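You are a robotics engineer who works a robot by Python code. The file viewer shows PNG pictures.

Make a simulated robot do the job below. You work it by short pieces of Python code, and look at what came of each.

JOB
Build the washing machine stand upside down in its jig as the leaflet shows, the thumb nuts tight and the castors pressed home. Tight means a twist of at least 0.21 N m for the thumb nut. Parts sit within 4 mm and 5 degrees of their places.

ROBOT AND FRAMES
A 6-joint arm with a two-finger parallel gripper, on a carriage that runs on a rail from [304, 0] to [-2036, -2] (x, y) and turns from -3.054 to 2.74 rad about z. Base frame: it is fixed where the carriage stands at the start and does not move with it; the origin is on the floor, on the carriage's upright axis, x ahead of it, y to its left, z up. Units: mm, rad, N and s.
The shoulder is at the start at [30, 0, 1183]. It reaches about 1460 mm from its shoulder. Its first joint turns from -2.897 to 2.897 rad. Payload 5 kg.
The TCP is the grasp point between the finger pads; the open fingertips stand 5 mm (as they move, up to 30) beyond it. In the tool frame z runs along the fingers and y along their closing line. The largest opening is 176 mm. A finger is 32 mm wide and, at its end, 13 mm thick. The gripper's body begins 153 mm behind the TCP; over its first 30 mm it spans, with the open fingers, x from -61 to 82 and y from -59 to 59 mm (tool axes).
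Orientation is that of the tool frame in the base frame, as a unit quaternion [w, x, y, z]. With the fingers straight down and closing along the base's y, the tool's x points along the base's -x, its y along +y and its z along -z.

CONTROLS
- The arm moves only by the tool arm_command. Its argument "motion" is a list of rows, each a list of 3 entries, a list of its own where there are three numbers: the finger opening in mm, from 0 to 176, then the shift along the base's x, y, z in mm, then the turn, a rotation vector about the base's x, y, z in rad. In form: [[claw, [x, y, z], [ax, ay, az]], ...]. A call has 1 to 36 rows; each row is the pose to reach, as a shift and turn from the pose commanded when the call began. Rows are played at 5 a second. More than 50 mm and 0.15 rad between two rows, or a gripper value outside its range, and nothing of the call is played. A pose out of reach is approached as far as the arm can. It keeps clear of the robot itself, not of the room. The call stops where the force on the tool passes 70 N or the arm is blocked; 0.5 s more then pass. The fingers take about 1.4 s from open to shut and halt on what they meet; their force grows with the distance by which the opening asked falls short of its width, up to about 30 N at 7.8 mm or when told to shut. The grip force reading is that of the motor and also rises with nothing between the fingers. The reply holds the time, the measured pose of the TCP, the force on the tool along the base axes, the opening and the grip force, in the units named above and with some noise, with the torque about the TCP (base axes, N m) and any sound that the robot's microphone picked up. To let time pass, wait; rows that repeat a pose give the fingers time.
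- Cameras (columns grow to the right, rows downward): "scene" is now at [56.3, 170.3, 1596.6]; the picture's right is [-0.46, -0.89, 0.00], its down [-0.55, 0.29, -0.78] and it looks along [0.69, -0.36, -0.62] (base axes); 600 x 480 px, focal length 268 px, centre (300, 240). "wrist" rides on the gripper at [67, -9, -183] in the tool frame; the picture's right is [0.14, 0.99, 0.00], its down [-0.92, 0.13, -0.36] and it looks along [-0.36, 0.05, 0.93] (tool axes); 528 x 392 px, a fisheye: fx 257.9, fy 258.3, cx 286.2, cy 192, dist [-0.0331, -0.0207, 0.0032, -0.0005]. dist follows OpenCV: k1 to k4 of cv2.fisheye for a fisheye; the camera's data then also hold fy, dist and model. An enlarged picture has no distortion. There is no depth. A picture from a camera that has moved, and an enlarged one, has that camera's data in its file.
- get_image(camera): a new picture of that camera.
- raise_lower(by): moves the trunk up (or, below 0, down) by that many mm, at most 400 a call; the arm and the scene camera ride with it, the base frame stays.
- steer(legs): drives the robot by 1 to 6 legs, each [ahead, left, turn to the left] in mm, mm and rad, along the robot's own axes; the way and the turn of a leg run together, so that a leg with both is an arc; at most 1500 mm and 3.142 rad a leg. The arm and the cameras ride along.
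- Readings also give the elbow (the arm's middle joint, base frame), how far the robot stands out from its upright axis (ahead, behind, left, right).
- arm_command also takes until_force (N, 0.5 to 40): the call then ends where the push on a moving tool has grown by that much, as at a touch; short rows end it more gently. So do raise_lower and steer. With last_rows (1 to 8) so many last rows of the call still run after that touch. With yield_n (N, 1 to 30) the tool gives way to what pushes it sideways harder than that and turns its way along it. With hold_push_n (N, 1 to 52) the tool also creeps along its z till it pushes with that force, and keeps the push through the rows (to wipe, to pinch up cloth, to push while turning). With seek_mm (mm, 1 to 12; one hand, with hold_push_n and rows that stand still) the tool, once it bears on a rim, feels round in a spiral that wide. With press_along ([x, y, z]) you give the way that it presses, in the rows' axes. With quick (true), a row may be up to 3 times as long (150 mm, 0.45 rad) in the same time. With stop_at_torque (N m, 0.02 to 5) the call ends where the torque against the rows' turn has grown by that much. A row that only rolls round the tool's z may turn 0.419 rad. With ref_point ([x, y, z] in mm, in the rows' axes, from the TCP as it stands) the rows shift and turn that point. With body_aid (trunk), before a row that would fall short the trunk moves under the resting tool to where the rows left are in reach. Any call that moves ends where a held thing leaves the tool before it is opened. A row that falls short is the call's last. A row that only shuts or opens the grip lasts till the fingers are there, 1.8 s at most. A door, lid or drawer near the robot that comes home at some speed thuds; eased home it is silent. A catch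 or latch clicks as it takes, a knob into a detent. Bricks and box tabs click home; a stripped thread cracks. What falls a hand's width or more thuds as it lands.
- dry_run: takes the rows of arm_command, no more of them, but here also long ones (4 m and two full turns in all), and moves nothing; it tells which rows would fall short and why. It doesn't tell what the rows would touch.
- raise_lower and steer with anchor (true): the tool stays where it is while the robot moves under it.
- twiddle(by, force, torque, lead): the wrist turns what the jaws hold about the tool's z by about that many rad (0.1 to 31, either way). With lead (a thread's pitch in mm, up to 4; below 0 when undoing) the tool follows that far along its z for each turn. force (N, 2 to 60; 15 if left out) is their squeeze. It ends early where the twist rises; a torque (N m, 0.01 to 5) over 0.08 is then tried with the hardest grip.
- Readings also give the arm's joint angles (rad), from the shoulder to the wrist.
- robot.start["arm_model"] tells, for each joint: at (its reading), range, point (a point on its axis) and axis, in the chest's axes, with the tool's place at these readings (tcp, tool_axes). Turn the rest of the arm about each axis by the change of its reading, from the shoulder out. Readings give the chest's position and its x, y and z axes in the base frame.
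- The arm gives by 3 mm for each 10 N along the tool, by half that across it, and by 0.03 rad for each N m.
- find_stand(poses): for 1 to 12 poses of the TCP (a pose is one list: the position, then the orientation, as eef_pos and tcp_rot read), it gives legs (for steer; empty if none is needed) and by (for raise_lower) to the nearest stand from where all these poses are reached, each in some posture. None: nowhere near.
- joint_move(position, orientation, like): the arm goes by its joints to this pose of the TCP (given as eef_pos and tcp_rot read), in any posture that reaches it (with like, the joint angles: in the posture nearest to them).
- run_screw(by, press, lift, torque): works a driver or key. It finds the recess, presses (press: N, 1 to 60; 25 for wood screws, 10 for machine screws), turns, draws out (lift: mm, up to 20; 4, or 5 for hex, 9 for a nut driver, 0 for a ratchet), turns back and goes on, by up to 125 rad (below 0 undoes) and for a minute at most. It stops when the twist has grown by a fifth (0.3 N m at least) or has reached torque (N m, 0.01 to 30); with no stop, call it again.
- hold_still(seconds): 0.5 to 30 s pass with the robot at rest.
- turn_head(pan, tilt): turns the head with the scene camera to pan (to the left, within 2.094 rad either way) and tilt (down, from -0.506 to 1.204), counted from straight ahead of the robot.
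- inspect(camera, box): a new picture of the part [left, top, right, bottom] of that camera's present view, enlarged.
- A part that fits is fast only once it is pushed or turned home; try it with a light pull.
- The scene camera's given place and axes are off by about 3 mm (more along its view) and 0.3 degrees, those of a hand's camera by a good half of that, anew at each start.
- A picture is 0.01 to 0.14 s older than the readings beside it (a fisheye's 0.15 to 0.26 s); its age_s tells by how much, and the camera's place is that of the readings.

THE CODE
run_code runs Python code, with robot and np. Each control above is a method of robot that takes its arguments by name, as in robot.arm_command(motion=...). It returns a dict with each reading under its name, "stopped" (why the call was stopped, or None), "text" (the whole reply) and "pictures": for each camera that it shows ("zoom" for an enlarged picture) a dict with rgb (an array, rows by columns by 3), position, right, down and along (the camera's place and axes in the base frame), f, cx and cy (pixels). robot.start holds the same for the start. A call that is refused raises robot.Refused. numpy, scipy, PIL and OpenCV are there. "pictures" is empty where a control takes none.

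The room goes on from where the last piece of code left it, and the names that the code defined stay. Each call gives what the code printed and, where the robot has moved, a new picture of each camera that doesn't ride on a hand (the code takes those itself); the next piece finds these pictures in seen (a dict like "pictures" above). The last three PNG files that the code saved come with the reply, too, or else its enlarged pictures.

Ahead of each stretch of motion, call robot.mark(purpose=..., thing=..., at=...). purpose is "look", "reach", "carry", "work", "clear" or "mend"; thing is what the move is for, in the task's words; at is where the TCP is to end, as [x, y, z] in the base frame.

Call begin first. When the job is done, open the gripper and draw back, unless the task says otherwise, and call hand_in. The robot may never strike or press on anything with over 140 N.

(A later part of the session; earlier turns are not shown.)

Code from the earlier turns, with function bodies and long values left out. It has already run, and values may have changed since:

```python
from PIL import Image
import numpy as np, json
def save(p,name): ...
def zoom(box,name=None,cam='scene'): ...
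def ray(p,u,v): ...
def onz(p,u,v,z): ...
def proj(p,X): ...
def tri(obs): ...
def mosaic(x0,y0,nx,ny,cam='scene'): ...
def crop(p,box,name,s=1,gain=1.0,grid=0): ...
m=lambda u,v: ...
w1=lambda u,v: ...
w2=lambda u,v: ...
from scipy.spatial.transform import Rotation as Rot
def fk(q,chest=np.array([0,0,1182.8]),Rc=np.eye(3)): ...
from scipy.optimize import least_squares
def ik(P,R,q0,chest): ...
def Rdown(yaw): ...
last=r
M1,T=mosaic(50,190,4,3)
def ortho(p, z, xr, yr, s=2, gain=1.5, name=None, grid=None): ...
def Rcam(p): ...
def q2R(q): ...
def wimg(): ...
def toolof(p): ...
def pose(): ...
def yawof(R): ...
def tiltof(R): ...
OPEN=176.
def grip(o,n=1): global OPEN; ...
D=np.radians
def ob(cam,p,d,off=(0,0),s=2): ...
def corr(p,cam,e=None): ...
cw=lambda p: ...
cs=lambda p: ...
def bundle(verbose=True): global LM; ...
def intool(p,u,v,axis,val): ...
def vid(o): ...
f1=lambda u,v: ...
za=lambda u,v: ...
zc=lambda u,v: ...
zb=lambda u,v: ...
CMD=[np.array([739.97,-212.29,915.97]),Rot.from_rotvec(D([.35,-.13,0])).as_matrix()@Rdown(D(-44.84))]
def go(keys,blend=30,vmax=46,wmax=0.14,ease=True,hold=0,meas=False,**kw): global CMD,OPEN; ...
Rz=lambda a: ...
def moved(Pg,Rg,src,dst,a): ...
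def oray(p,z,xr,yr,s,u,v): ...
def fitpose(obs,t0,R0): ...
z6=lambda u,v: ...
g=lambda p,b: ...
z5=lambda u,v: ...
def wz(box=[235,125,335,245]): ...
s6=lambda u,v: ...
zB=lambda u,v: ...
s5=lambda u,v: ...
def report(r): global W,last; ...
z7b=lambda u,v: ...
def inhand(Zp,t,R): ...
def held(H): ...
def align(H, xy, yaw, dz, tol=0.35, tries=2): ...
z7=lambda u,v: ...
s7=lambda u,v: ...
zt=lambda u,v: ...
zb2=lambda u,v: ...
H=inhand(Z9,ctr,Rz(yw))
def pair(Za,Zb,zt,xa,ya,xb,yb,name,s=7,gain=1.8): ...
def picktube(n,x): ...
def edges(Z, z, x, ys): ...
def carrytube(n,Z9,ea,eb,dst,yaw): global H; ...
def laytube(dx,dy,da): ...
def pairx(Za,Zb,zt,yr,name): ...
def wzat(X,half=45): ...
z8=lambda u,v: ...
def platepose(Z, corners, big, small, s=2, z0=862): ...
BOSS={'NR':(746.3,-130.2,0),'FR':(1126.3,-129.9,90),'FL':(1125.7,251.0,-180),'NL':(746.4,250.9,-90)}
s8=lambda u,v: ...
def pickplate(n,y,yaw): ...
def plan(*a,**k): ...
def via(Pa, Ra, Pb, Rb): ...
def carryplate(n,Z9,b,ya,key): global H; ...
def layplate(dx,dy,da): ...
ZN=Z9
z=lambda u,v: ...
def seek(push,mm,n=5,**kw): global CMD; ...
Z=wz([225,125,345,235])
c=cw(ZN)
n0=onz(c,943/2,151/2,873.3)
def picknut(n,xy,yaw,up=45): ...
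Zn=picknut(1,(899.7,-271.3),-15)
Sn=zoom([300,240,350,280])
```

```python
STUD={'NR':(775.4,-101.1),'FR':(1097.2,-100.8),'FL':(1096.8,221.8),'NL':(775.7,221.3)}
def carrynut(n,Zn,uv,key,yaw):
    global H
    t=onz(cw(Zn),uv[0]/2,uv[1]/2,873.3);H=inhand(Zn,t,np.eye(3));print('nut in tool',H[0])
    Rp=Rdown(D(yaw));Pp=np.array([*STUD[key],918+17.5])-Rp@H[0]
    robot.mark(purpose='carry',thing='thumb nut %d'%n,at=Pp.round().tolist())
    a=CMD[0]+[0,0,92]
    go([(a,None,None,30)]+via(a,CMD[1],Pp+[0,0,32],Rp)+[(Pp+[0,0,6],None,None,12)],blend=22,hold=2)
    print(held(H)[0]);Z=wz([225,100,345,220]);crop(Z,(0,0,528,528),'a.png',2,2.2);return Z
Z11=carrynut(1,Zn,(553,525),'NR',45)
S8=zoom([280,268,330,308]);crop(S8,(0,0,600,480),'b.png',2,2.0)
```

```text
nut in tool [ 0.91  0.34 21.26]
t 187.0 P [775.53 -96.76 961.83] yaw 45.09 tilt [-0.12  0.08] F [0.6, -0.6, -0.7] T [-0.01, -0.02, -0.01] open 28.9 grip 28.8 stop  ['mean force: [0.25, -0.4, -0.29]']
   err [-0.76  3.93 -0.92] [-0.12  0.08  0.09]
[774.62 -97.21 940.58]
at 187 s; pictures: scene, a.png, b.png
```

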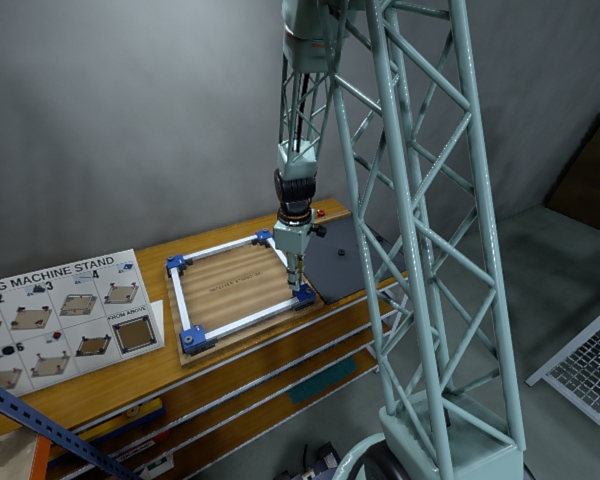

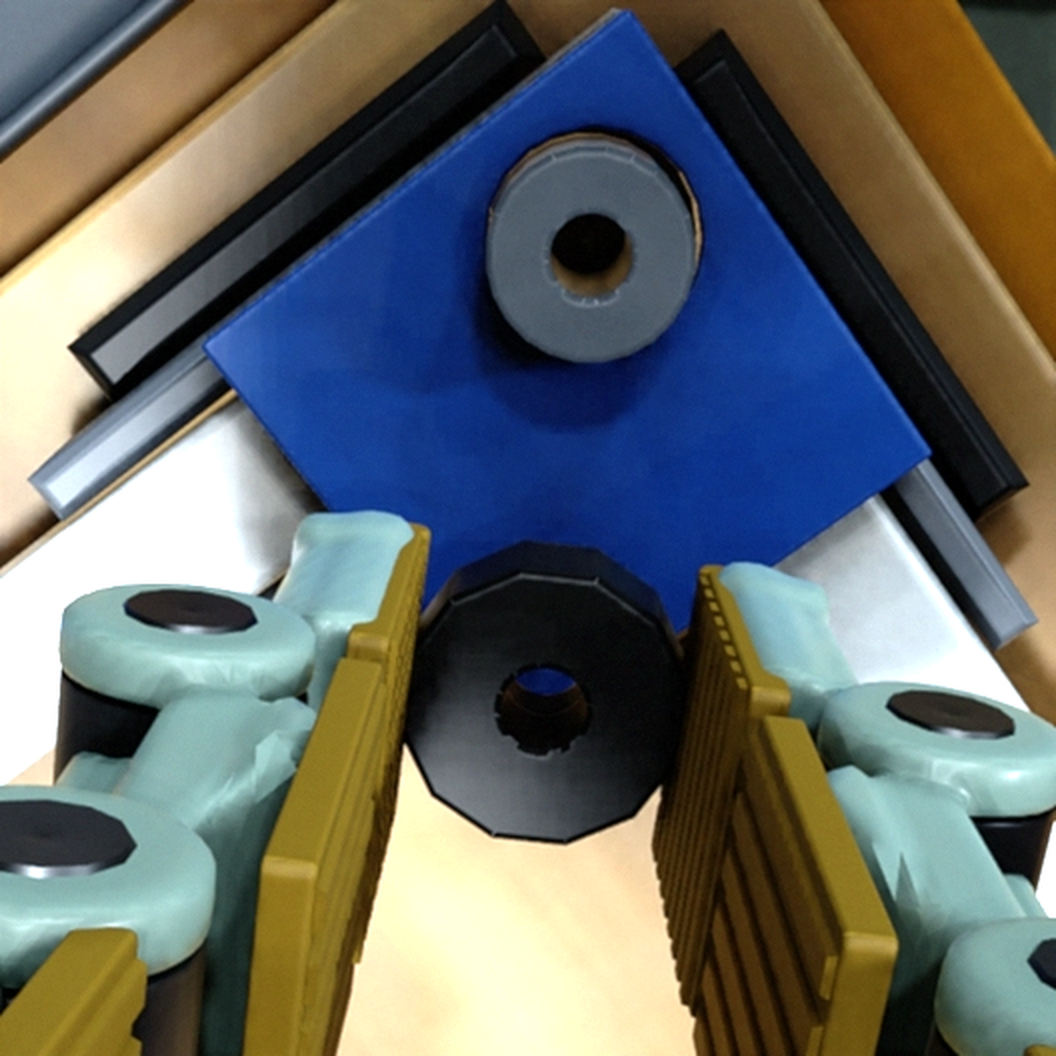

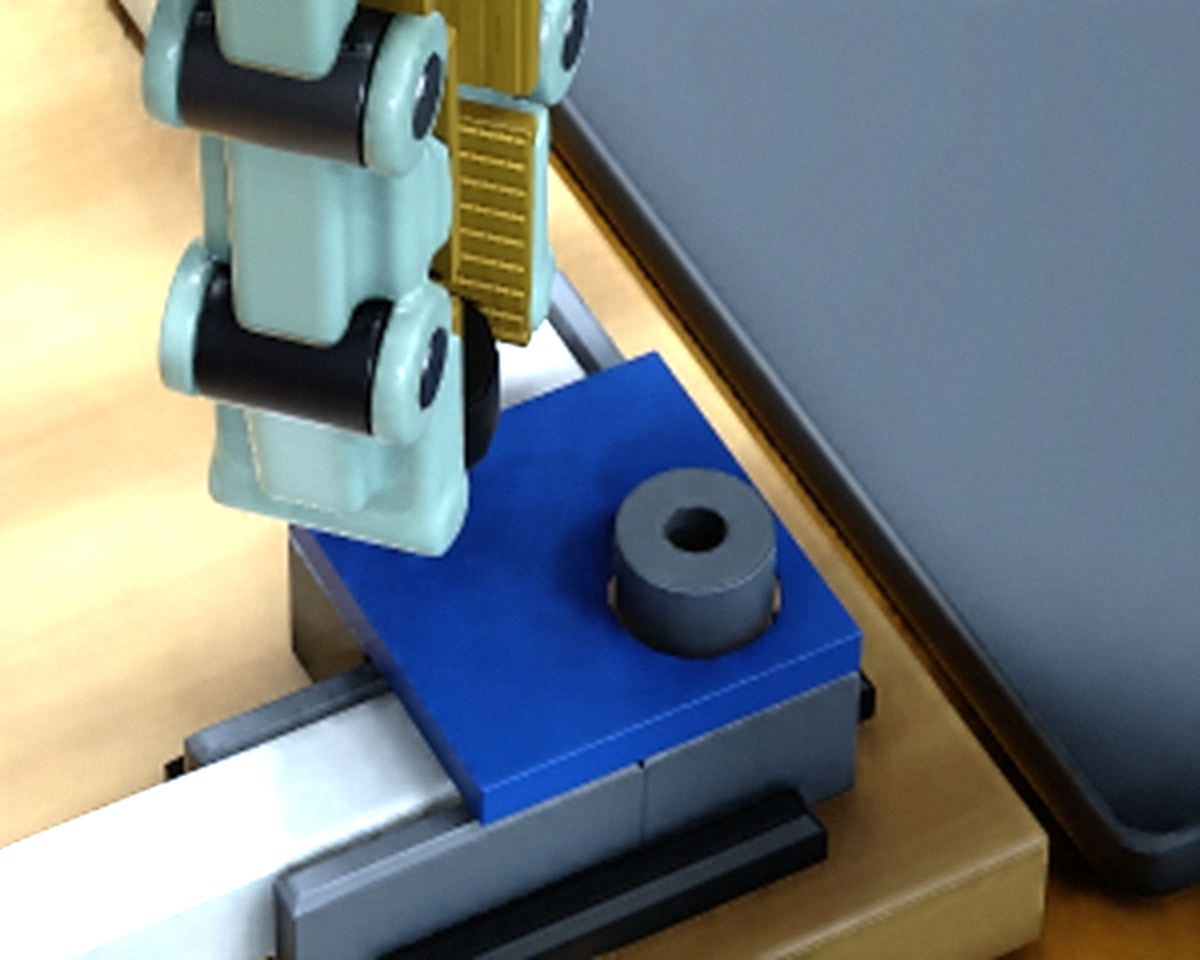

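```python
def nutoffset(Z,nut,boss,key):
    c=cw(Z);t=held(H)[0];n=onz(c,nut[0]/2,nut[1]/2,t[2]);b=onz(c,boss[0]/2,boss[1]/2,920)
    s=b+Rz(D(BOSS[key][2]))@[29.1,29.1,0];print('nut',n,'boss',b,'stud',s);return (s-n)[:2],s[:2]
d,stud=nutoffset(Z11,(543,708),(592,256),'NR')
p=CMD[0]+[d[0],d[1],0]
r=go([(p+[0,0,-2],None,None,3),(p+[0,0,-14],None,None)],vmax=3,blend=1,ease=False,until_force=3);print(held(H)[0])
Z=wz([225,100,345,220]);crop(Z,(0,0,528,528),'a.png',2,2.2)
```

```text
nut [774.78 -97.59 940.58] boss [ 745.16 -128.56  920.  ] stud [774.26 -99.46 920.  ]
t 188.7 P [ 776.37 -100.85  950.97] yaw 45.04 tilt [-0.11  0.05] F [-0.1, 0.8, 0.3] T [-0.01, -0.02, -0.02] open 28.6 grip 27.9 stop stopped in row 5: the force on the tool changed by as much as was asked; the commanded pos []
   err [0. 0. 0.] [0. 0. 0.]
[ 775.47 -101.29  929.71]
at 189 s; pictures: scene, a.png
```

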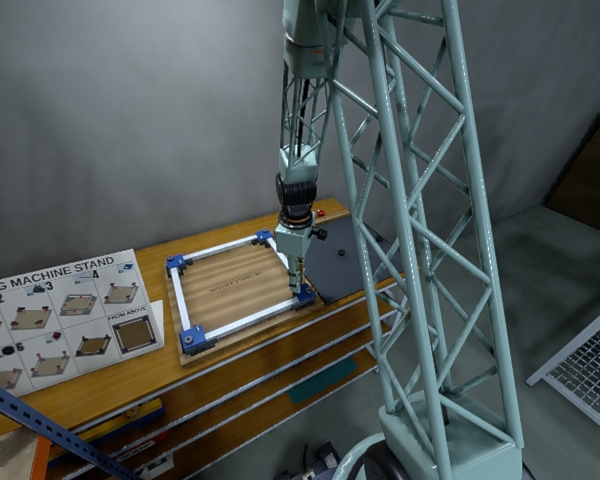

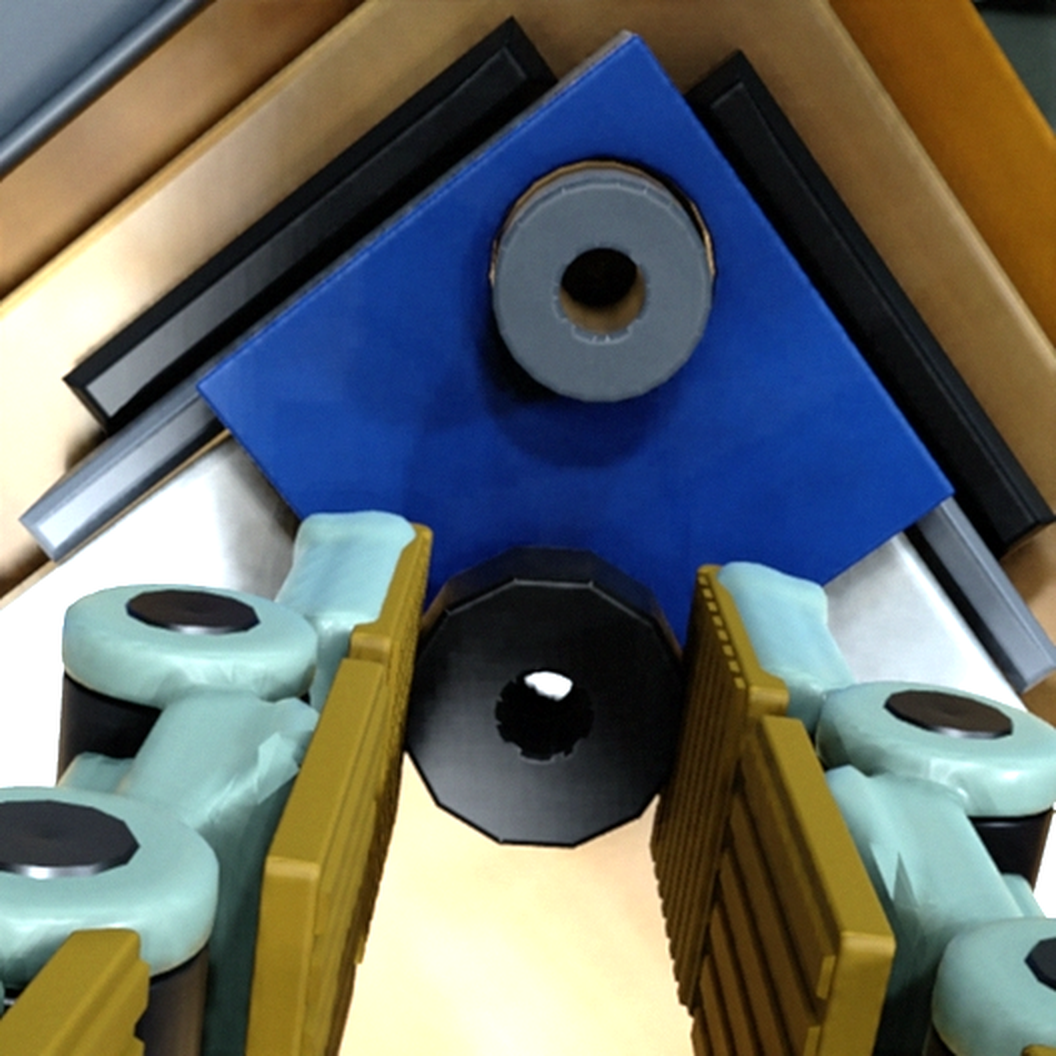

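```python
S8=zoom([280,268,330,308]);crop(S8,(0,0,600,480),'b.png',2,2.6)
Z12=Z
c=cw(Z12);print('nut',onz(c,544/2,713/2,930),'boss',onz(c,603/2,290/2,920),'stud top',onz(c,548/2,678/2,918),'TCP',pose()[0])
```

```text
nut [ 775.81 -101.26  930.  ] boss [ 746.56 -130.44  920.  ] stud top [ 775.48 -100.94  918.  ] TCP [ 776.37 -100.85  950.97]
at 189 s; pictures: b.png
```

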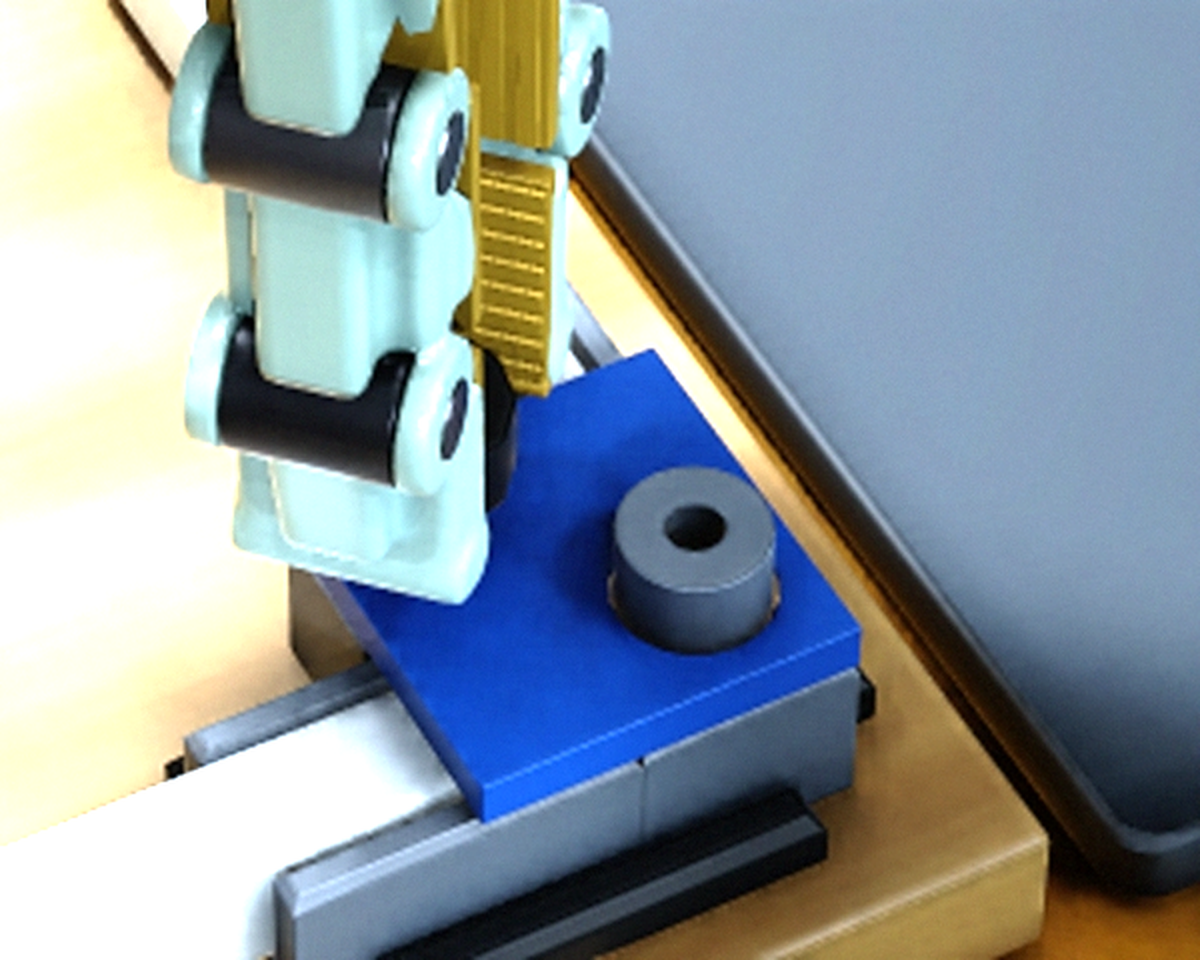

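```python
z=lambda u,v:(cw(Z12),u/2,v/2);s8=lambda u,v:(cs(S8),u/2,v/2)
print('tip',tri([z(430,529),s8(547,397)]),'boss',tri([z(603,290),s8(695,527)]),'plate',tri([z(636,38),s8(860,631)]),tri([z(953,495),s8(484,789)]),tri([z(197,386),s8(653,348)]))
rows=[[20.,[0,0,-0.08*(i+1)],[0,0,-0.39*(i+1)]] for i in range(4)]
print(robot.dry_run(motion=rows)['text'])
```

```text
tip (array([ 774.56, -122.26,  922.92]), [0.1, 0.1]) boss (array([ 746.59, -130.4 ,  919.9 ]), [0.0, 0.0]) plate (array([ 729.75, -147.05,  906.87]), [0.1, 0.1]) (array([729.53, -88.55, 907.21]), [0.2, 0.2]) (array([ 787.81, -146.91,  907.65]), [0.0, 0.0])
every row is in reach
at 189 s; pictures: scene
```

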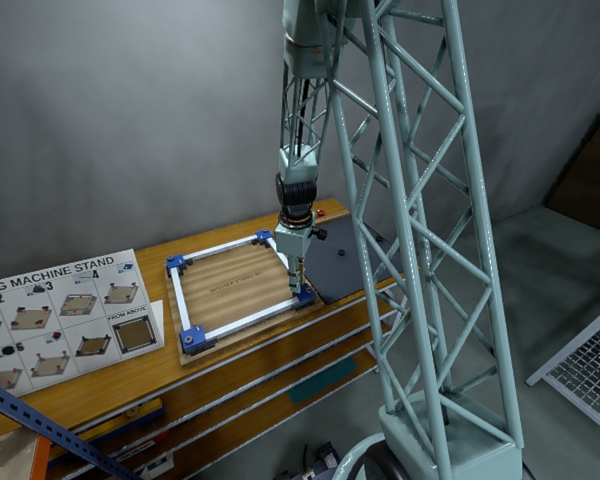

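```python
def twid(**k):
    global CMD,OPEN
    r=robot.twiddle(**k);report(r);print(r['stopped']);CMD=list(pose());OPEN=float(r['opening']);return r
robot.mark(purpose='work',thing='thumb nut 1',at=[776,-101,950])
r=twid(by=6.28,force=15,lead=1.25,torque=0.3)
Z=wz([225,100,345,220]);crop(Z,(0,0,528,528),'a.png',2,2.2)
S8=zoom([280,268,330,308]);crop(S8,(0,0,600,480),'b.png',2,2.6)
```

```text
t 205.9 P [ 775.13 -100.74  950.42] yaw -134.84 tilt [-0.12  0.02] F [0.1, -0.3, -0.2] T [-0.03, -0.04, -0.01] open 42.8 grip 0.1 stop  ['mean force: [0.06, 0.02, 0.01]', 'fingers rolled: 6.283', 'strokes: 3']
None
at 206 s; pictures: scene, a.png, b.png
```

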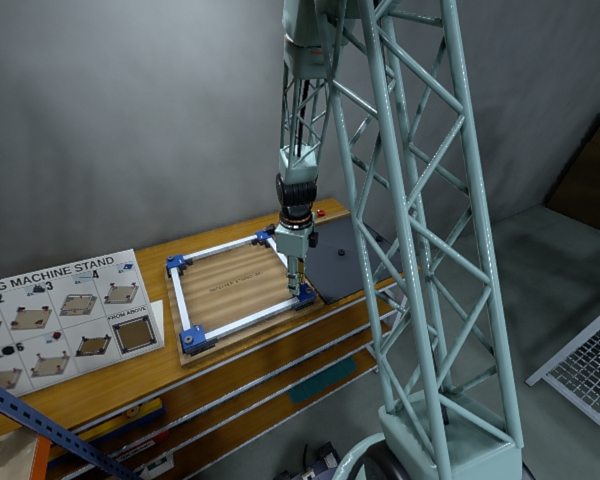

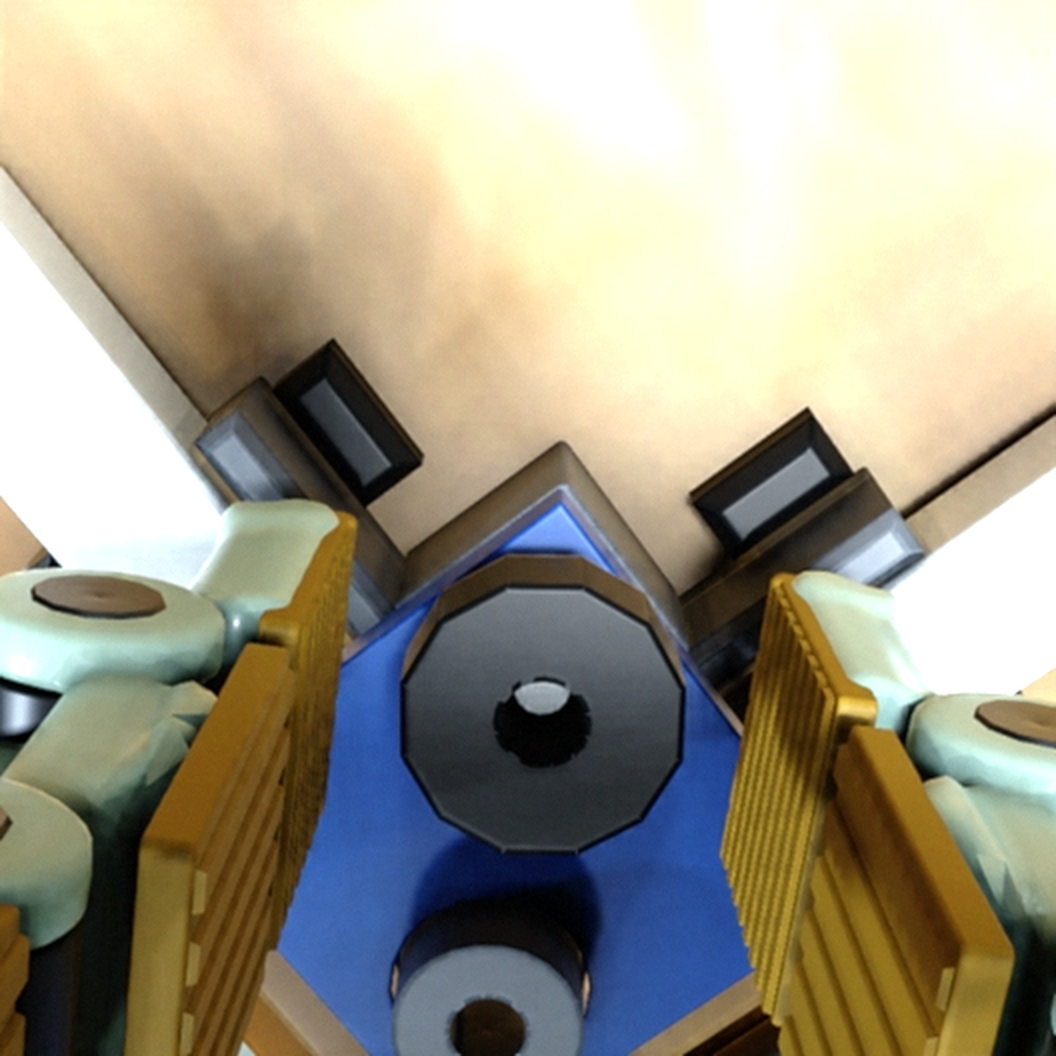

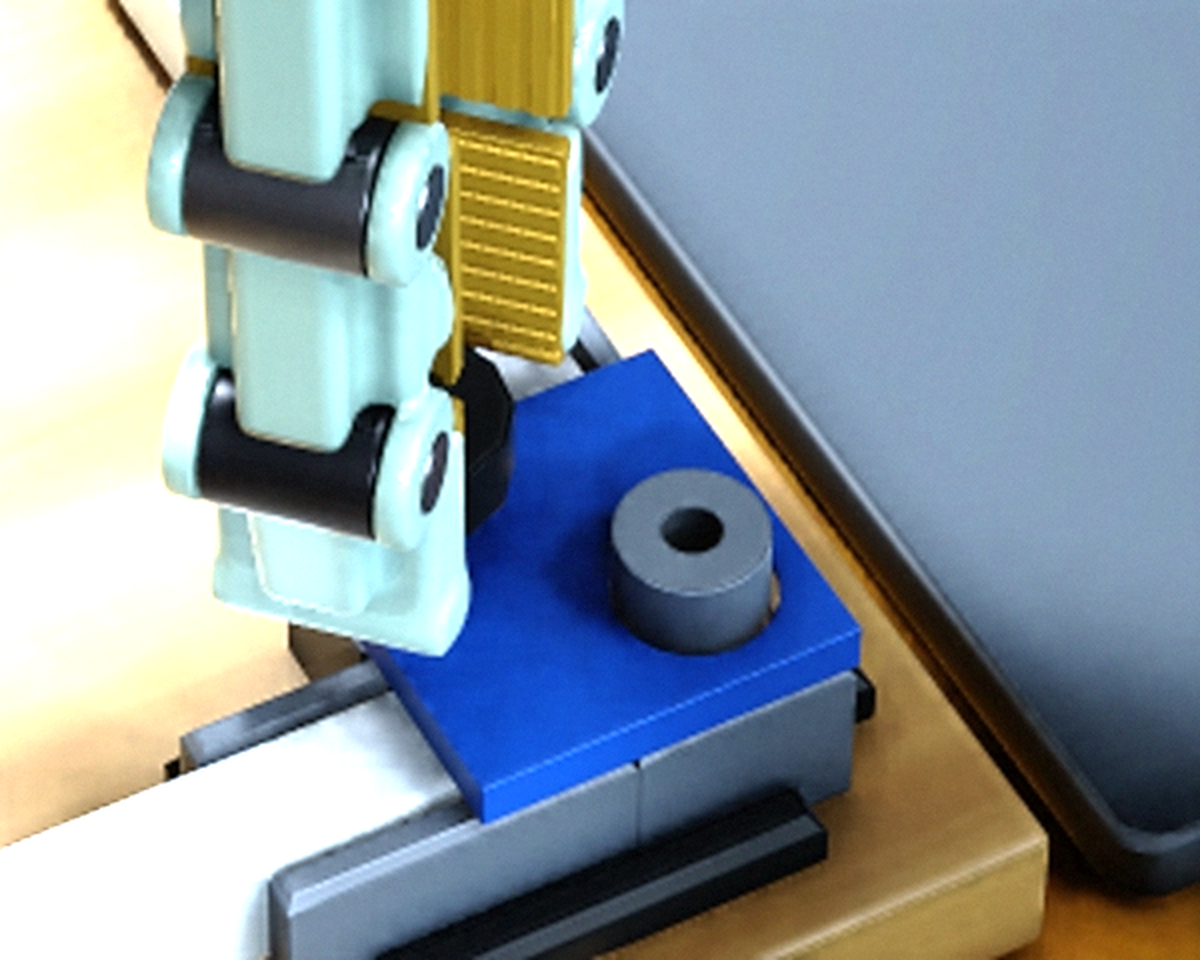

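```python
Z13=Z
def nutfit(Z,verts,s=2):
    c=cw(Z);out=[]
    def f(x):
        Q=np.array([onz(c,u/s,v/s,x[2]) for u,v in verts]);return np.linalg.norm(Q[:,:2]-x[:2],axis=1)-14.9
    P=pose()[0];s_=least_squares(f,[P[0],P[1],928]);return s_.x,s_.fun.std()
print(nutfit(Z13,[(510,586),(584,587),(648,622),(684,685),(681,761),(642,822),(579,853),(503,852),(441,818),(403,756),(403,682),(443,620)]))
print(nutfit(Z12,[(515,580),(589,583),(653,620),(640,812),(574,845),(499,843),(440,806),(407,748),(451,611)]))
a=Image.fromarray(np.clip(Z12['rgb']*2.5,0,255).astype(np.uint8)).crop((232,316,312,396)).resize((640,640),Image.LANCZOS)
b=Image.fromarray(np.clip(Z13['rgb']*2.5,0,255).astype(np.uint8)).crop((232,320,312,400)).resize((640,640),Image.LANCZOS)
Image.fromarray(np.hstack([a,b])).save('a.png')
print(onz(cw(Z13),488/2,1031/2,920))
```

```text
(array([ 774.85, -101.38,  928.94]), np.float64(0.05966384447575331))
(array([776.72, -99.86, 925.93]), np.float64(0.12118921846128185))
[ 745.97 -129.59  920.  ]
at 206 s; pictures: a.png
```

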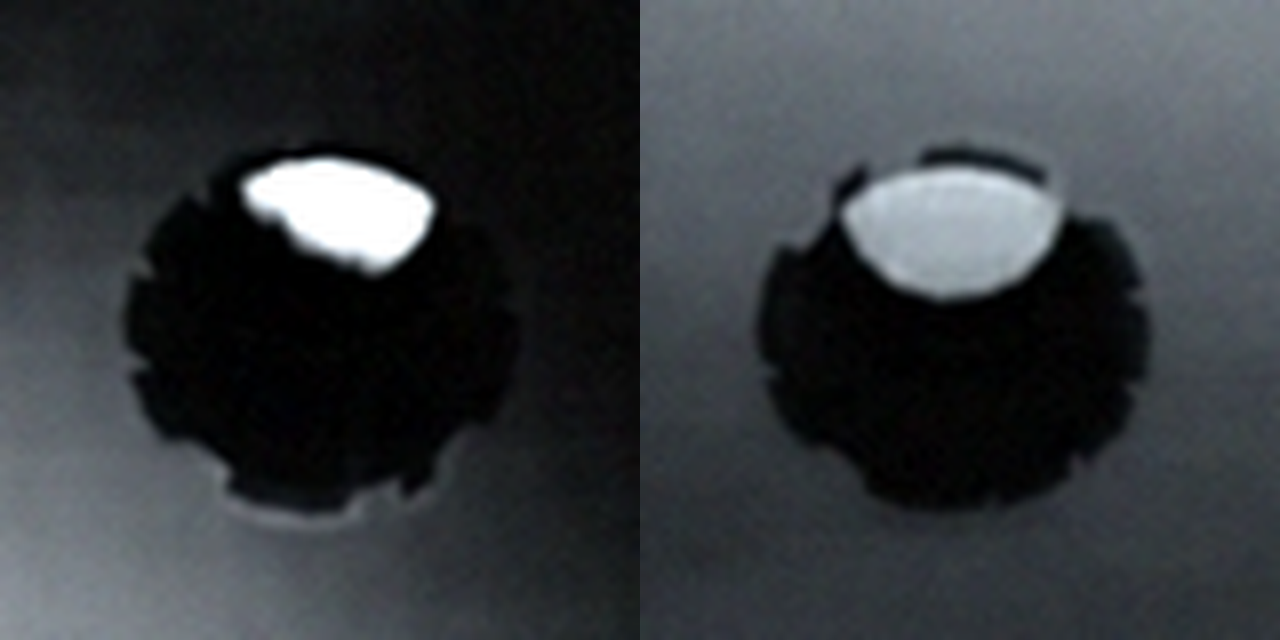

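```python
r=twid(by=25,force=15,lead=0.1,torque=0.3)
print(r['text'])
Z=wz([225,100,345,220]);crop(Z,(0,0,528,528),'a.png',2,2.2)
S8=zoom([280,268,330,308]);crop(S8,(0,0,600,480),'b.png',2,2.6)
```

```text
t 265.1 P [ 776.08 -100.34  950.98] yaw -164.75 tilt [0.05 0.1 ] F [-0.5, 0.3, 0.6] T [-0.04, 0.0, 0.02] open 63.3 grip 0.1 stop  ['mean force: [0.03, 0.07, -0.12]', 'fingers rolled: 16.232', 'strokes: 6']
None
clock: 265.1
eef_pos: [775.5, -101.0, 949.3]
tcp_rot: [-0.001, 0.991, 0.133, -0.002]
contact_force: [-0.5, 0.3, 0.6]
mean force: [0.03, 0.07, -0.12]
wrist_torque: [-0.04, 0.0, 0.02]
opening: 63.3
grip_force: 0.1
joint angles: [0.175, 0.55, 0.0, 2.262, 0.005, 0.333, 2.693]
elbow: [583.6, -67.5, 1714.0]
trunk travel left (down, up): [-150.0, 200.0]
robot x, y, heading: [177.8, -1.0, -0.005]
stands out: [680.0, 2448.0, 359.0, 247.0]
chest position: [182.5, -0.1, 1181.6]
chest axes: [[1.0, -0.0018, 0.0], [0.0018, 1.0, 0.0], [0.0, 0.0, 1.0]]
head pan, tilt: [-0.48, 0.67]
fingers rolled: 16.232
strokes: 6
at 265 s; pictures: scene, a.png, b.png
```

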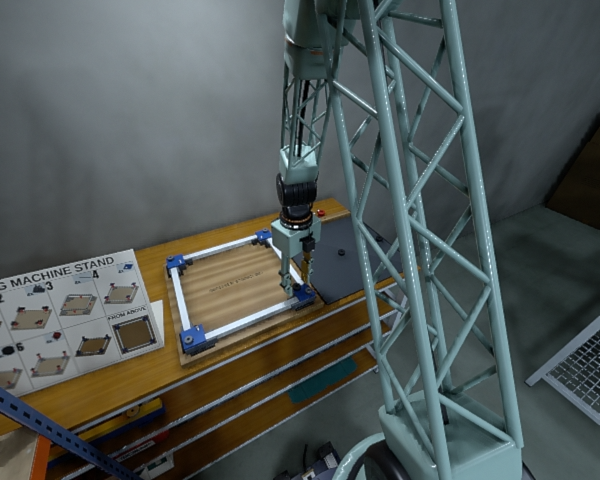

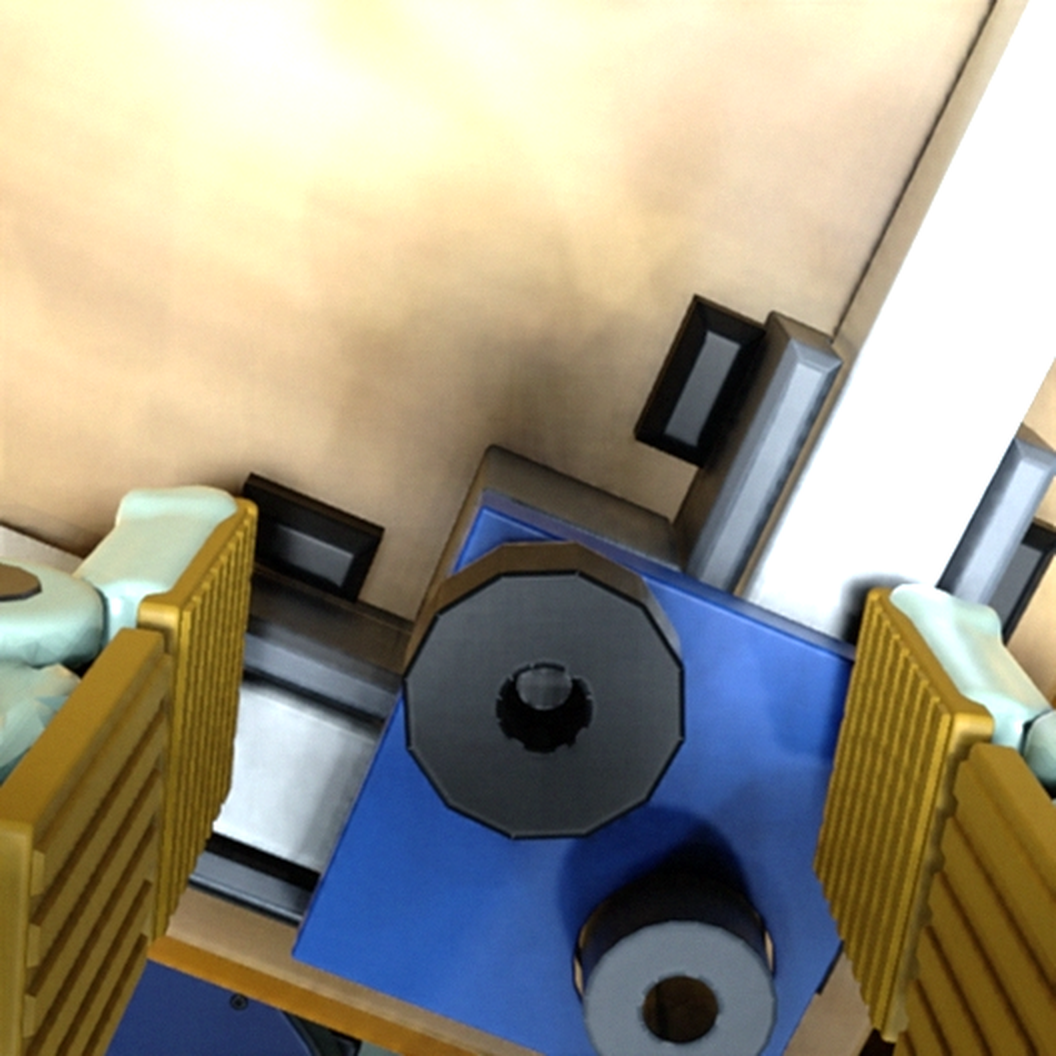

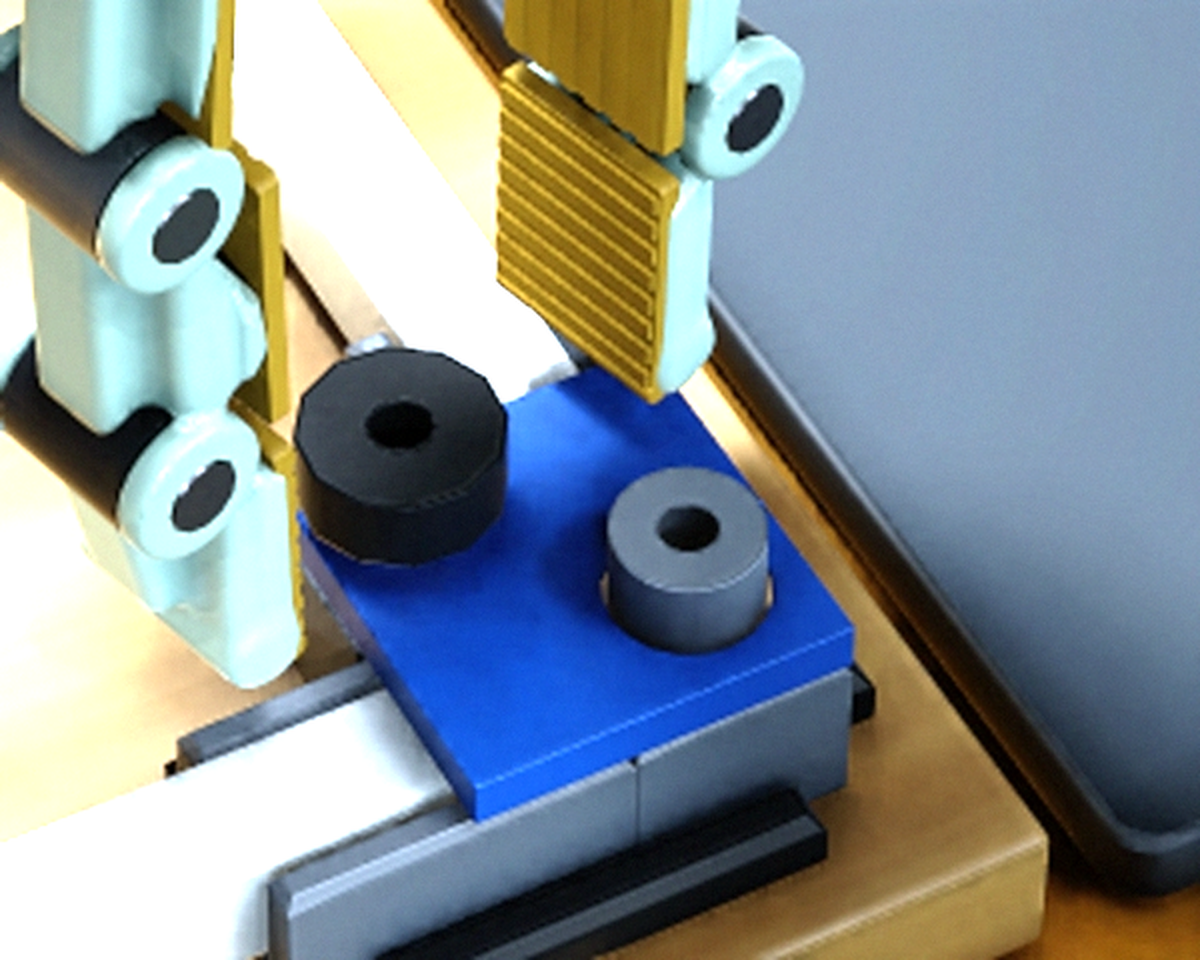

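```python
Z14=Z;z=lambda u,v:(cw(Z14),u/2,v/2);s8=lambda u,v:(cs(S8),u/2,v/2)
print('nut',tri([z(545,706),s8(400,425)]),'boss',tri([z(680,1009),s8(687,528)]))
print(nutfit(Z14,[(505,575),(578,571),(647,604),(685,665),(685,740),(649,801),(586,837),(513,838),(447,806),(408,749),(404,677),(439,610)]))
print('nut head bottom', onz(*s8(412,566),915), onz(*s8(408,503),926))
```

```text
nut (array([ 776.42, -100.44,  926.64]), [0.1, 0.1]) boss (array([ 747.21, -129.59,  919.69]), [0.2, 0.2])
(array([ 776.61, -100.49,  927.92]), np.float64(0.09932829274313823))
nut head bottom [762.25 -94.87 915.  ] [763.92 -95.16 926.  ]
at 265 s; pictures: none, as the robot has not moved
```

```python
def roll(ang,o,step=0.41,dp=(0,0,0),pre=[],post=[],ease=True,**kw):
    # ang>0: clockwise seen from above (tightening)
    global CMD,OPEN
    ax=CMD[1][:,2];n=int(np.ceil(abs(ang)/step));w=np.ones(n)
    if ease and n>3: w=np.r_[.5,np.ones(n-1),.5]
    f=np.cumsum(w)/w.sum();dp=np.array(dp,float)
    rows=[[float(x),[0,0,0],[0,0,0]] for x in pre]+[[float(o),(dp*x).tolist(),(ax*ang*x).tolist()] for x in f]
    rows+=[[float(x),rows[-1][1],rows[-1][2]] for x in post]
    r=robot.arm_command(motion=rows,**kw);OPEN=rows[-1][0]
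    CMD=list(pose()) if r['stopped'] else [CMD[0]+dp,Rot.from_rotvec(ax*ang).as_matrix()@CMD[1]]
    report(r);return r
j7=lambda:last['joint angles'][6]
r=roll(-(j7()+2.88),38,dp=(0.3,0,0),post=[26.5])
r=roll(D(330),26.5,dp=(0,0,-0.6),stop_at_torque=0.1)
Z=wz([225,100,345,220]);crop(Z,(0,0,528,528),'a.png',2,2.2)
```

```text
t 269.8 P [775.09 -99.45 949.78] yaw 154.33 tilt [-0.21  0.4 ] F [-1.4, 0.0, 0.9] T [-0.05, 0.04, -0.01] open 28.2 grip 4.5 stop  []
t 273.2 P [774.55 -99.2  948.92] yaw 13.35 tilt [ 0.25 -0.19] F [0.4, -0.2, 0.1] T [-0.04, -0.01, -0.07] open 28.2 grip 3.5 stop stopped in row 8: the torque grew by the amount asked; the commanded pose is now the measu []
at 273 s; pictures: scene, a.png
```

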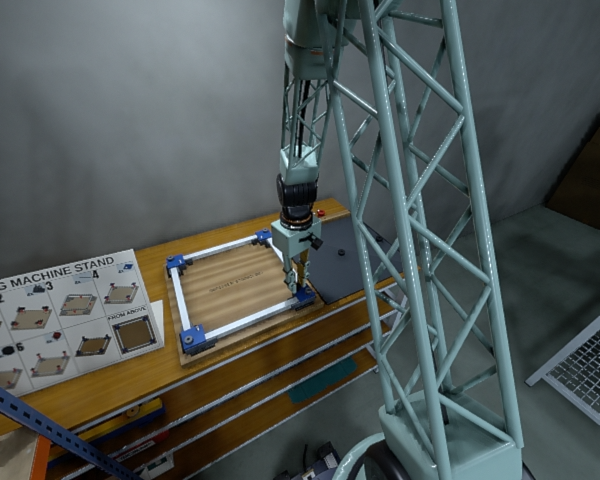

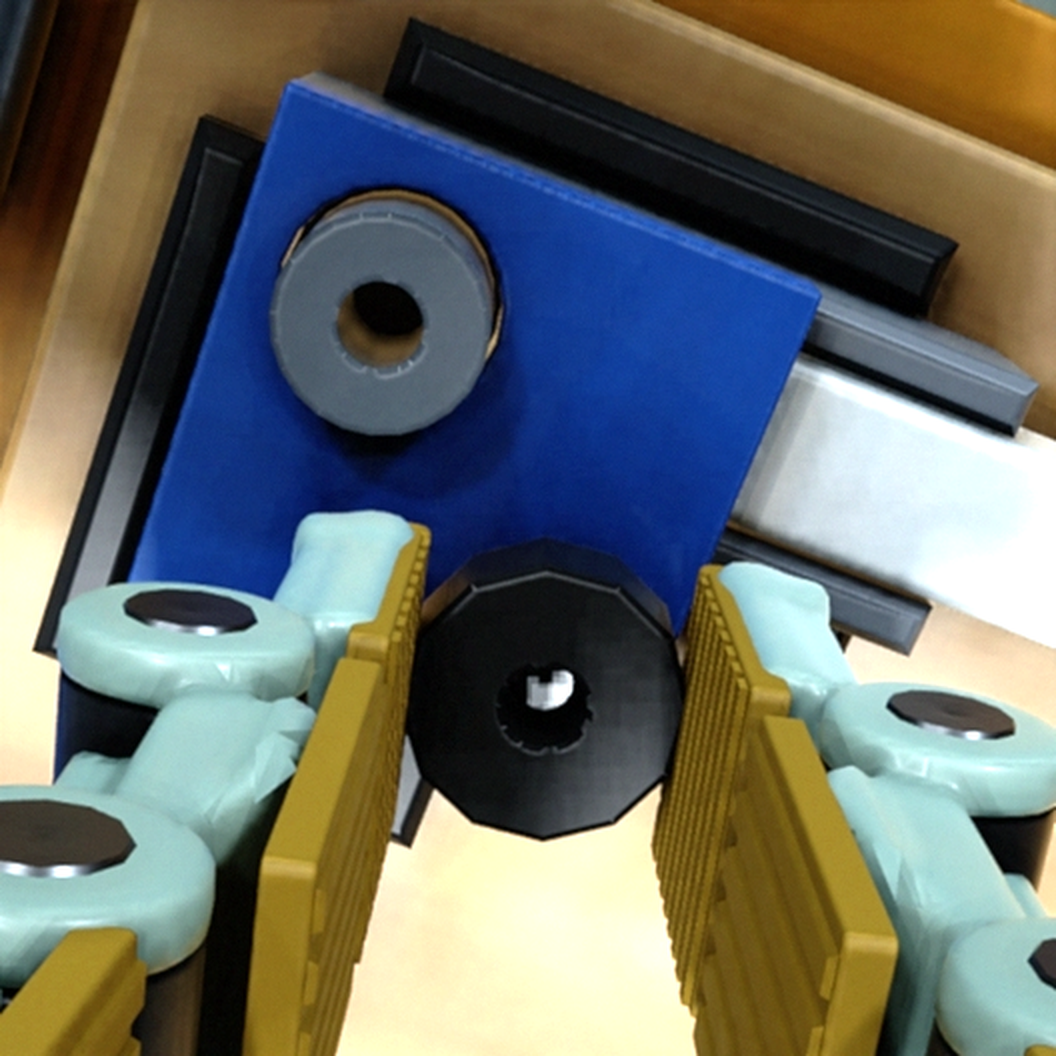

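```python
Z15=Z;S8=zoom([280,268,330,308]);crop(S8,(0,0,600,480),'b.png',2,3.0)
Zs=wz([265,165,305,200]);crop(Zs,(0,0,528,528),'a.png',1.5,2.0)
```

```text
at 273 s; pictures: b.png, a.png
```

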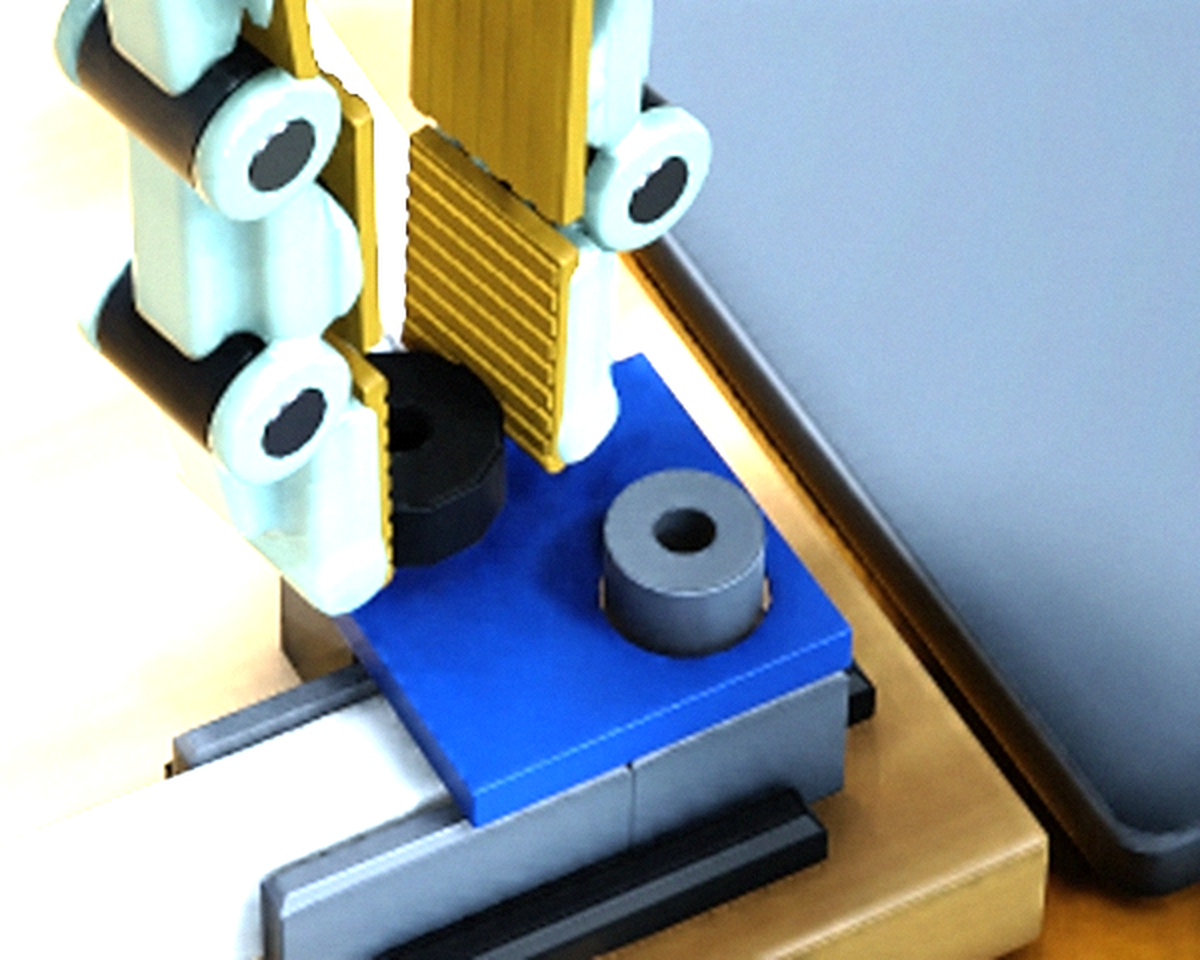

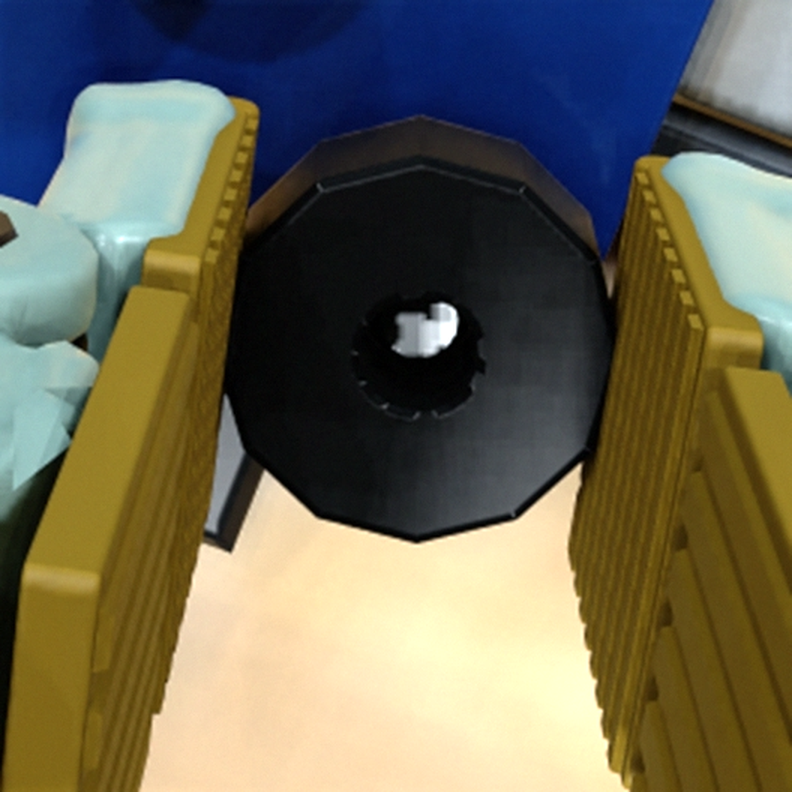

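```python
t=np.array([775.9,-100.0,946.5])
r=roll(-(D(88)-yawof(CMD[1])),37,pre=[37],dp=t-CMD[0],post=[20])
r=roll(D(84),20,step=0.07,ease=False,stop_at_torque=0.3)
print(r['text'])
```

```text
t 275.8 P [775.57 -99.32 945.63] yaw 87.92 tilt [0.34 0.18] F [-3.7, 1.7, 0.4] T [0.06, 0.03, 0.04] open 29.4 grip 27.0 stop  []
t 282.0 P [776.25 -99.95 946.96] yaw 4.74 tilt [ 0.32 -0.33] F [-5.2, 1.9, -0.1] T [-0.14, 0.06, 0.28] open 29.8 grip 27.3 stop  []
clock: 282.0
eef_pos: [774.3, -99.2, 946.2]
tcp_rot: [0.003, -0.041, 0.999, 0.002]
contact_force: [-5.2, 1.9, -0.1]
wrist_torque: [-0.14, 0.06, 0.28]
opening: 29.8
grip_force: 27.3
joint angles: [0.176, 0.555, 0.0, 2.267, 0.014, 0.314, -0.274]
elbow: [585.0, -69.0, 1710.9]
joints allow a turn about the tool's z of: [3.316, -2.618]
trunk travel left (down, up): [-150.0, 200.0]
robot x, y, heading: [177.7, -1.0, -0.005]
stands out: [655.0, 2448.0, 358.0, 247.0]
chest position: [182.1, -0.2, 1181.6]
chest axes: [[1.0, -0.0019, 0.0003], [0.0019, 1.0, 0.0001], [-0.0003, -0.0001, 1.0]]
head pan, tilt: [-0.48, 0.67]
at 282 s; pictures: scene
```

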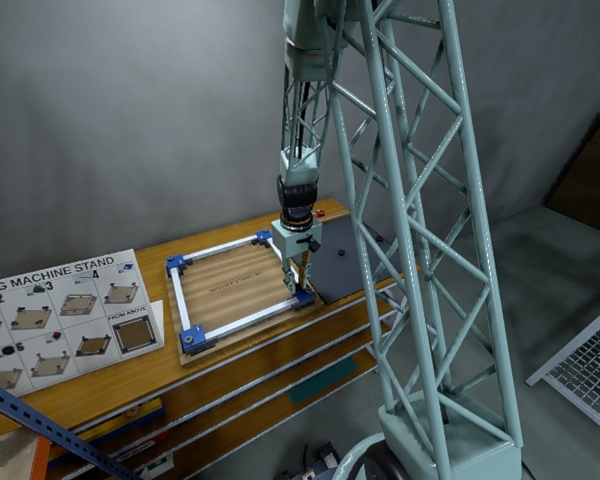

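```python
r=robot.hold_still(seconds=0.5);report(r)
Zs2=wz([265,165,305,200])
ims=[ortho(cw(Z_),926,(756,796),(-120,-80),16,3.0) for Z_ in (Z14,Zs,Zs2)]
Image.fromarray(np.hstack(ims)).save('a.png')
Z=wz([225,100,345,220]);crop(Z,(0,0,528,528),'b.png',1.5,2.2)
```

```text
t 282.5 P [ 775.64 -100.2   945.88] yaw 4.45 tilt [ 0.22 -0.11] F [-3.8, -0.8, 0.1] T [-0.1, 0.06, 0.14] open 29.8 grip 27.0 stop  ['mean force: [-4.6, -0.66, -0.28]']
at 282 s; pictures: scene, a.png, b.png
```

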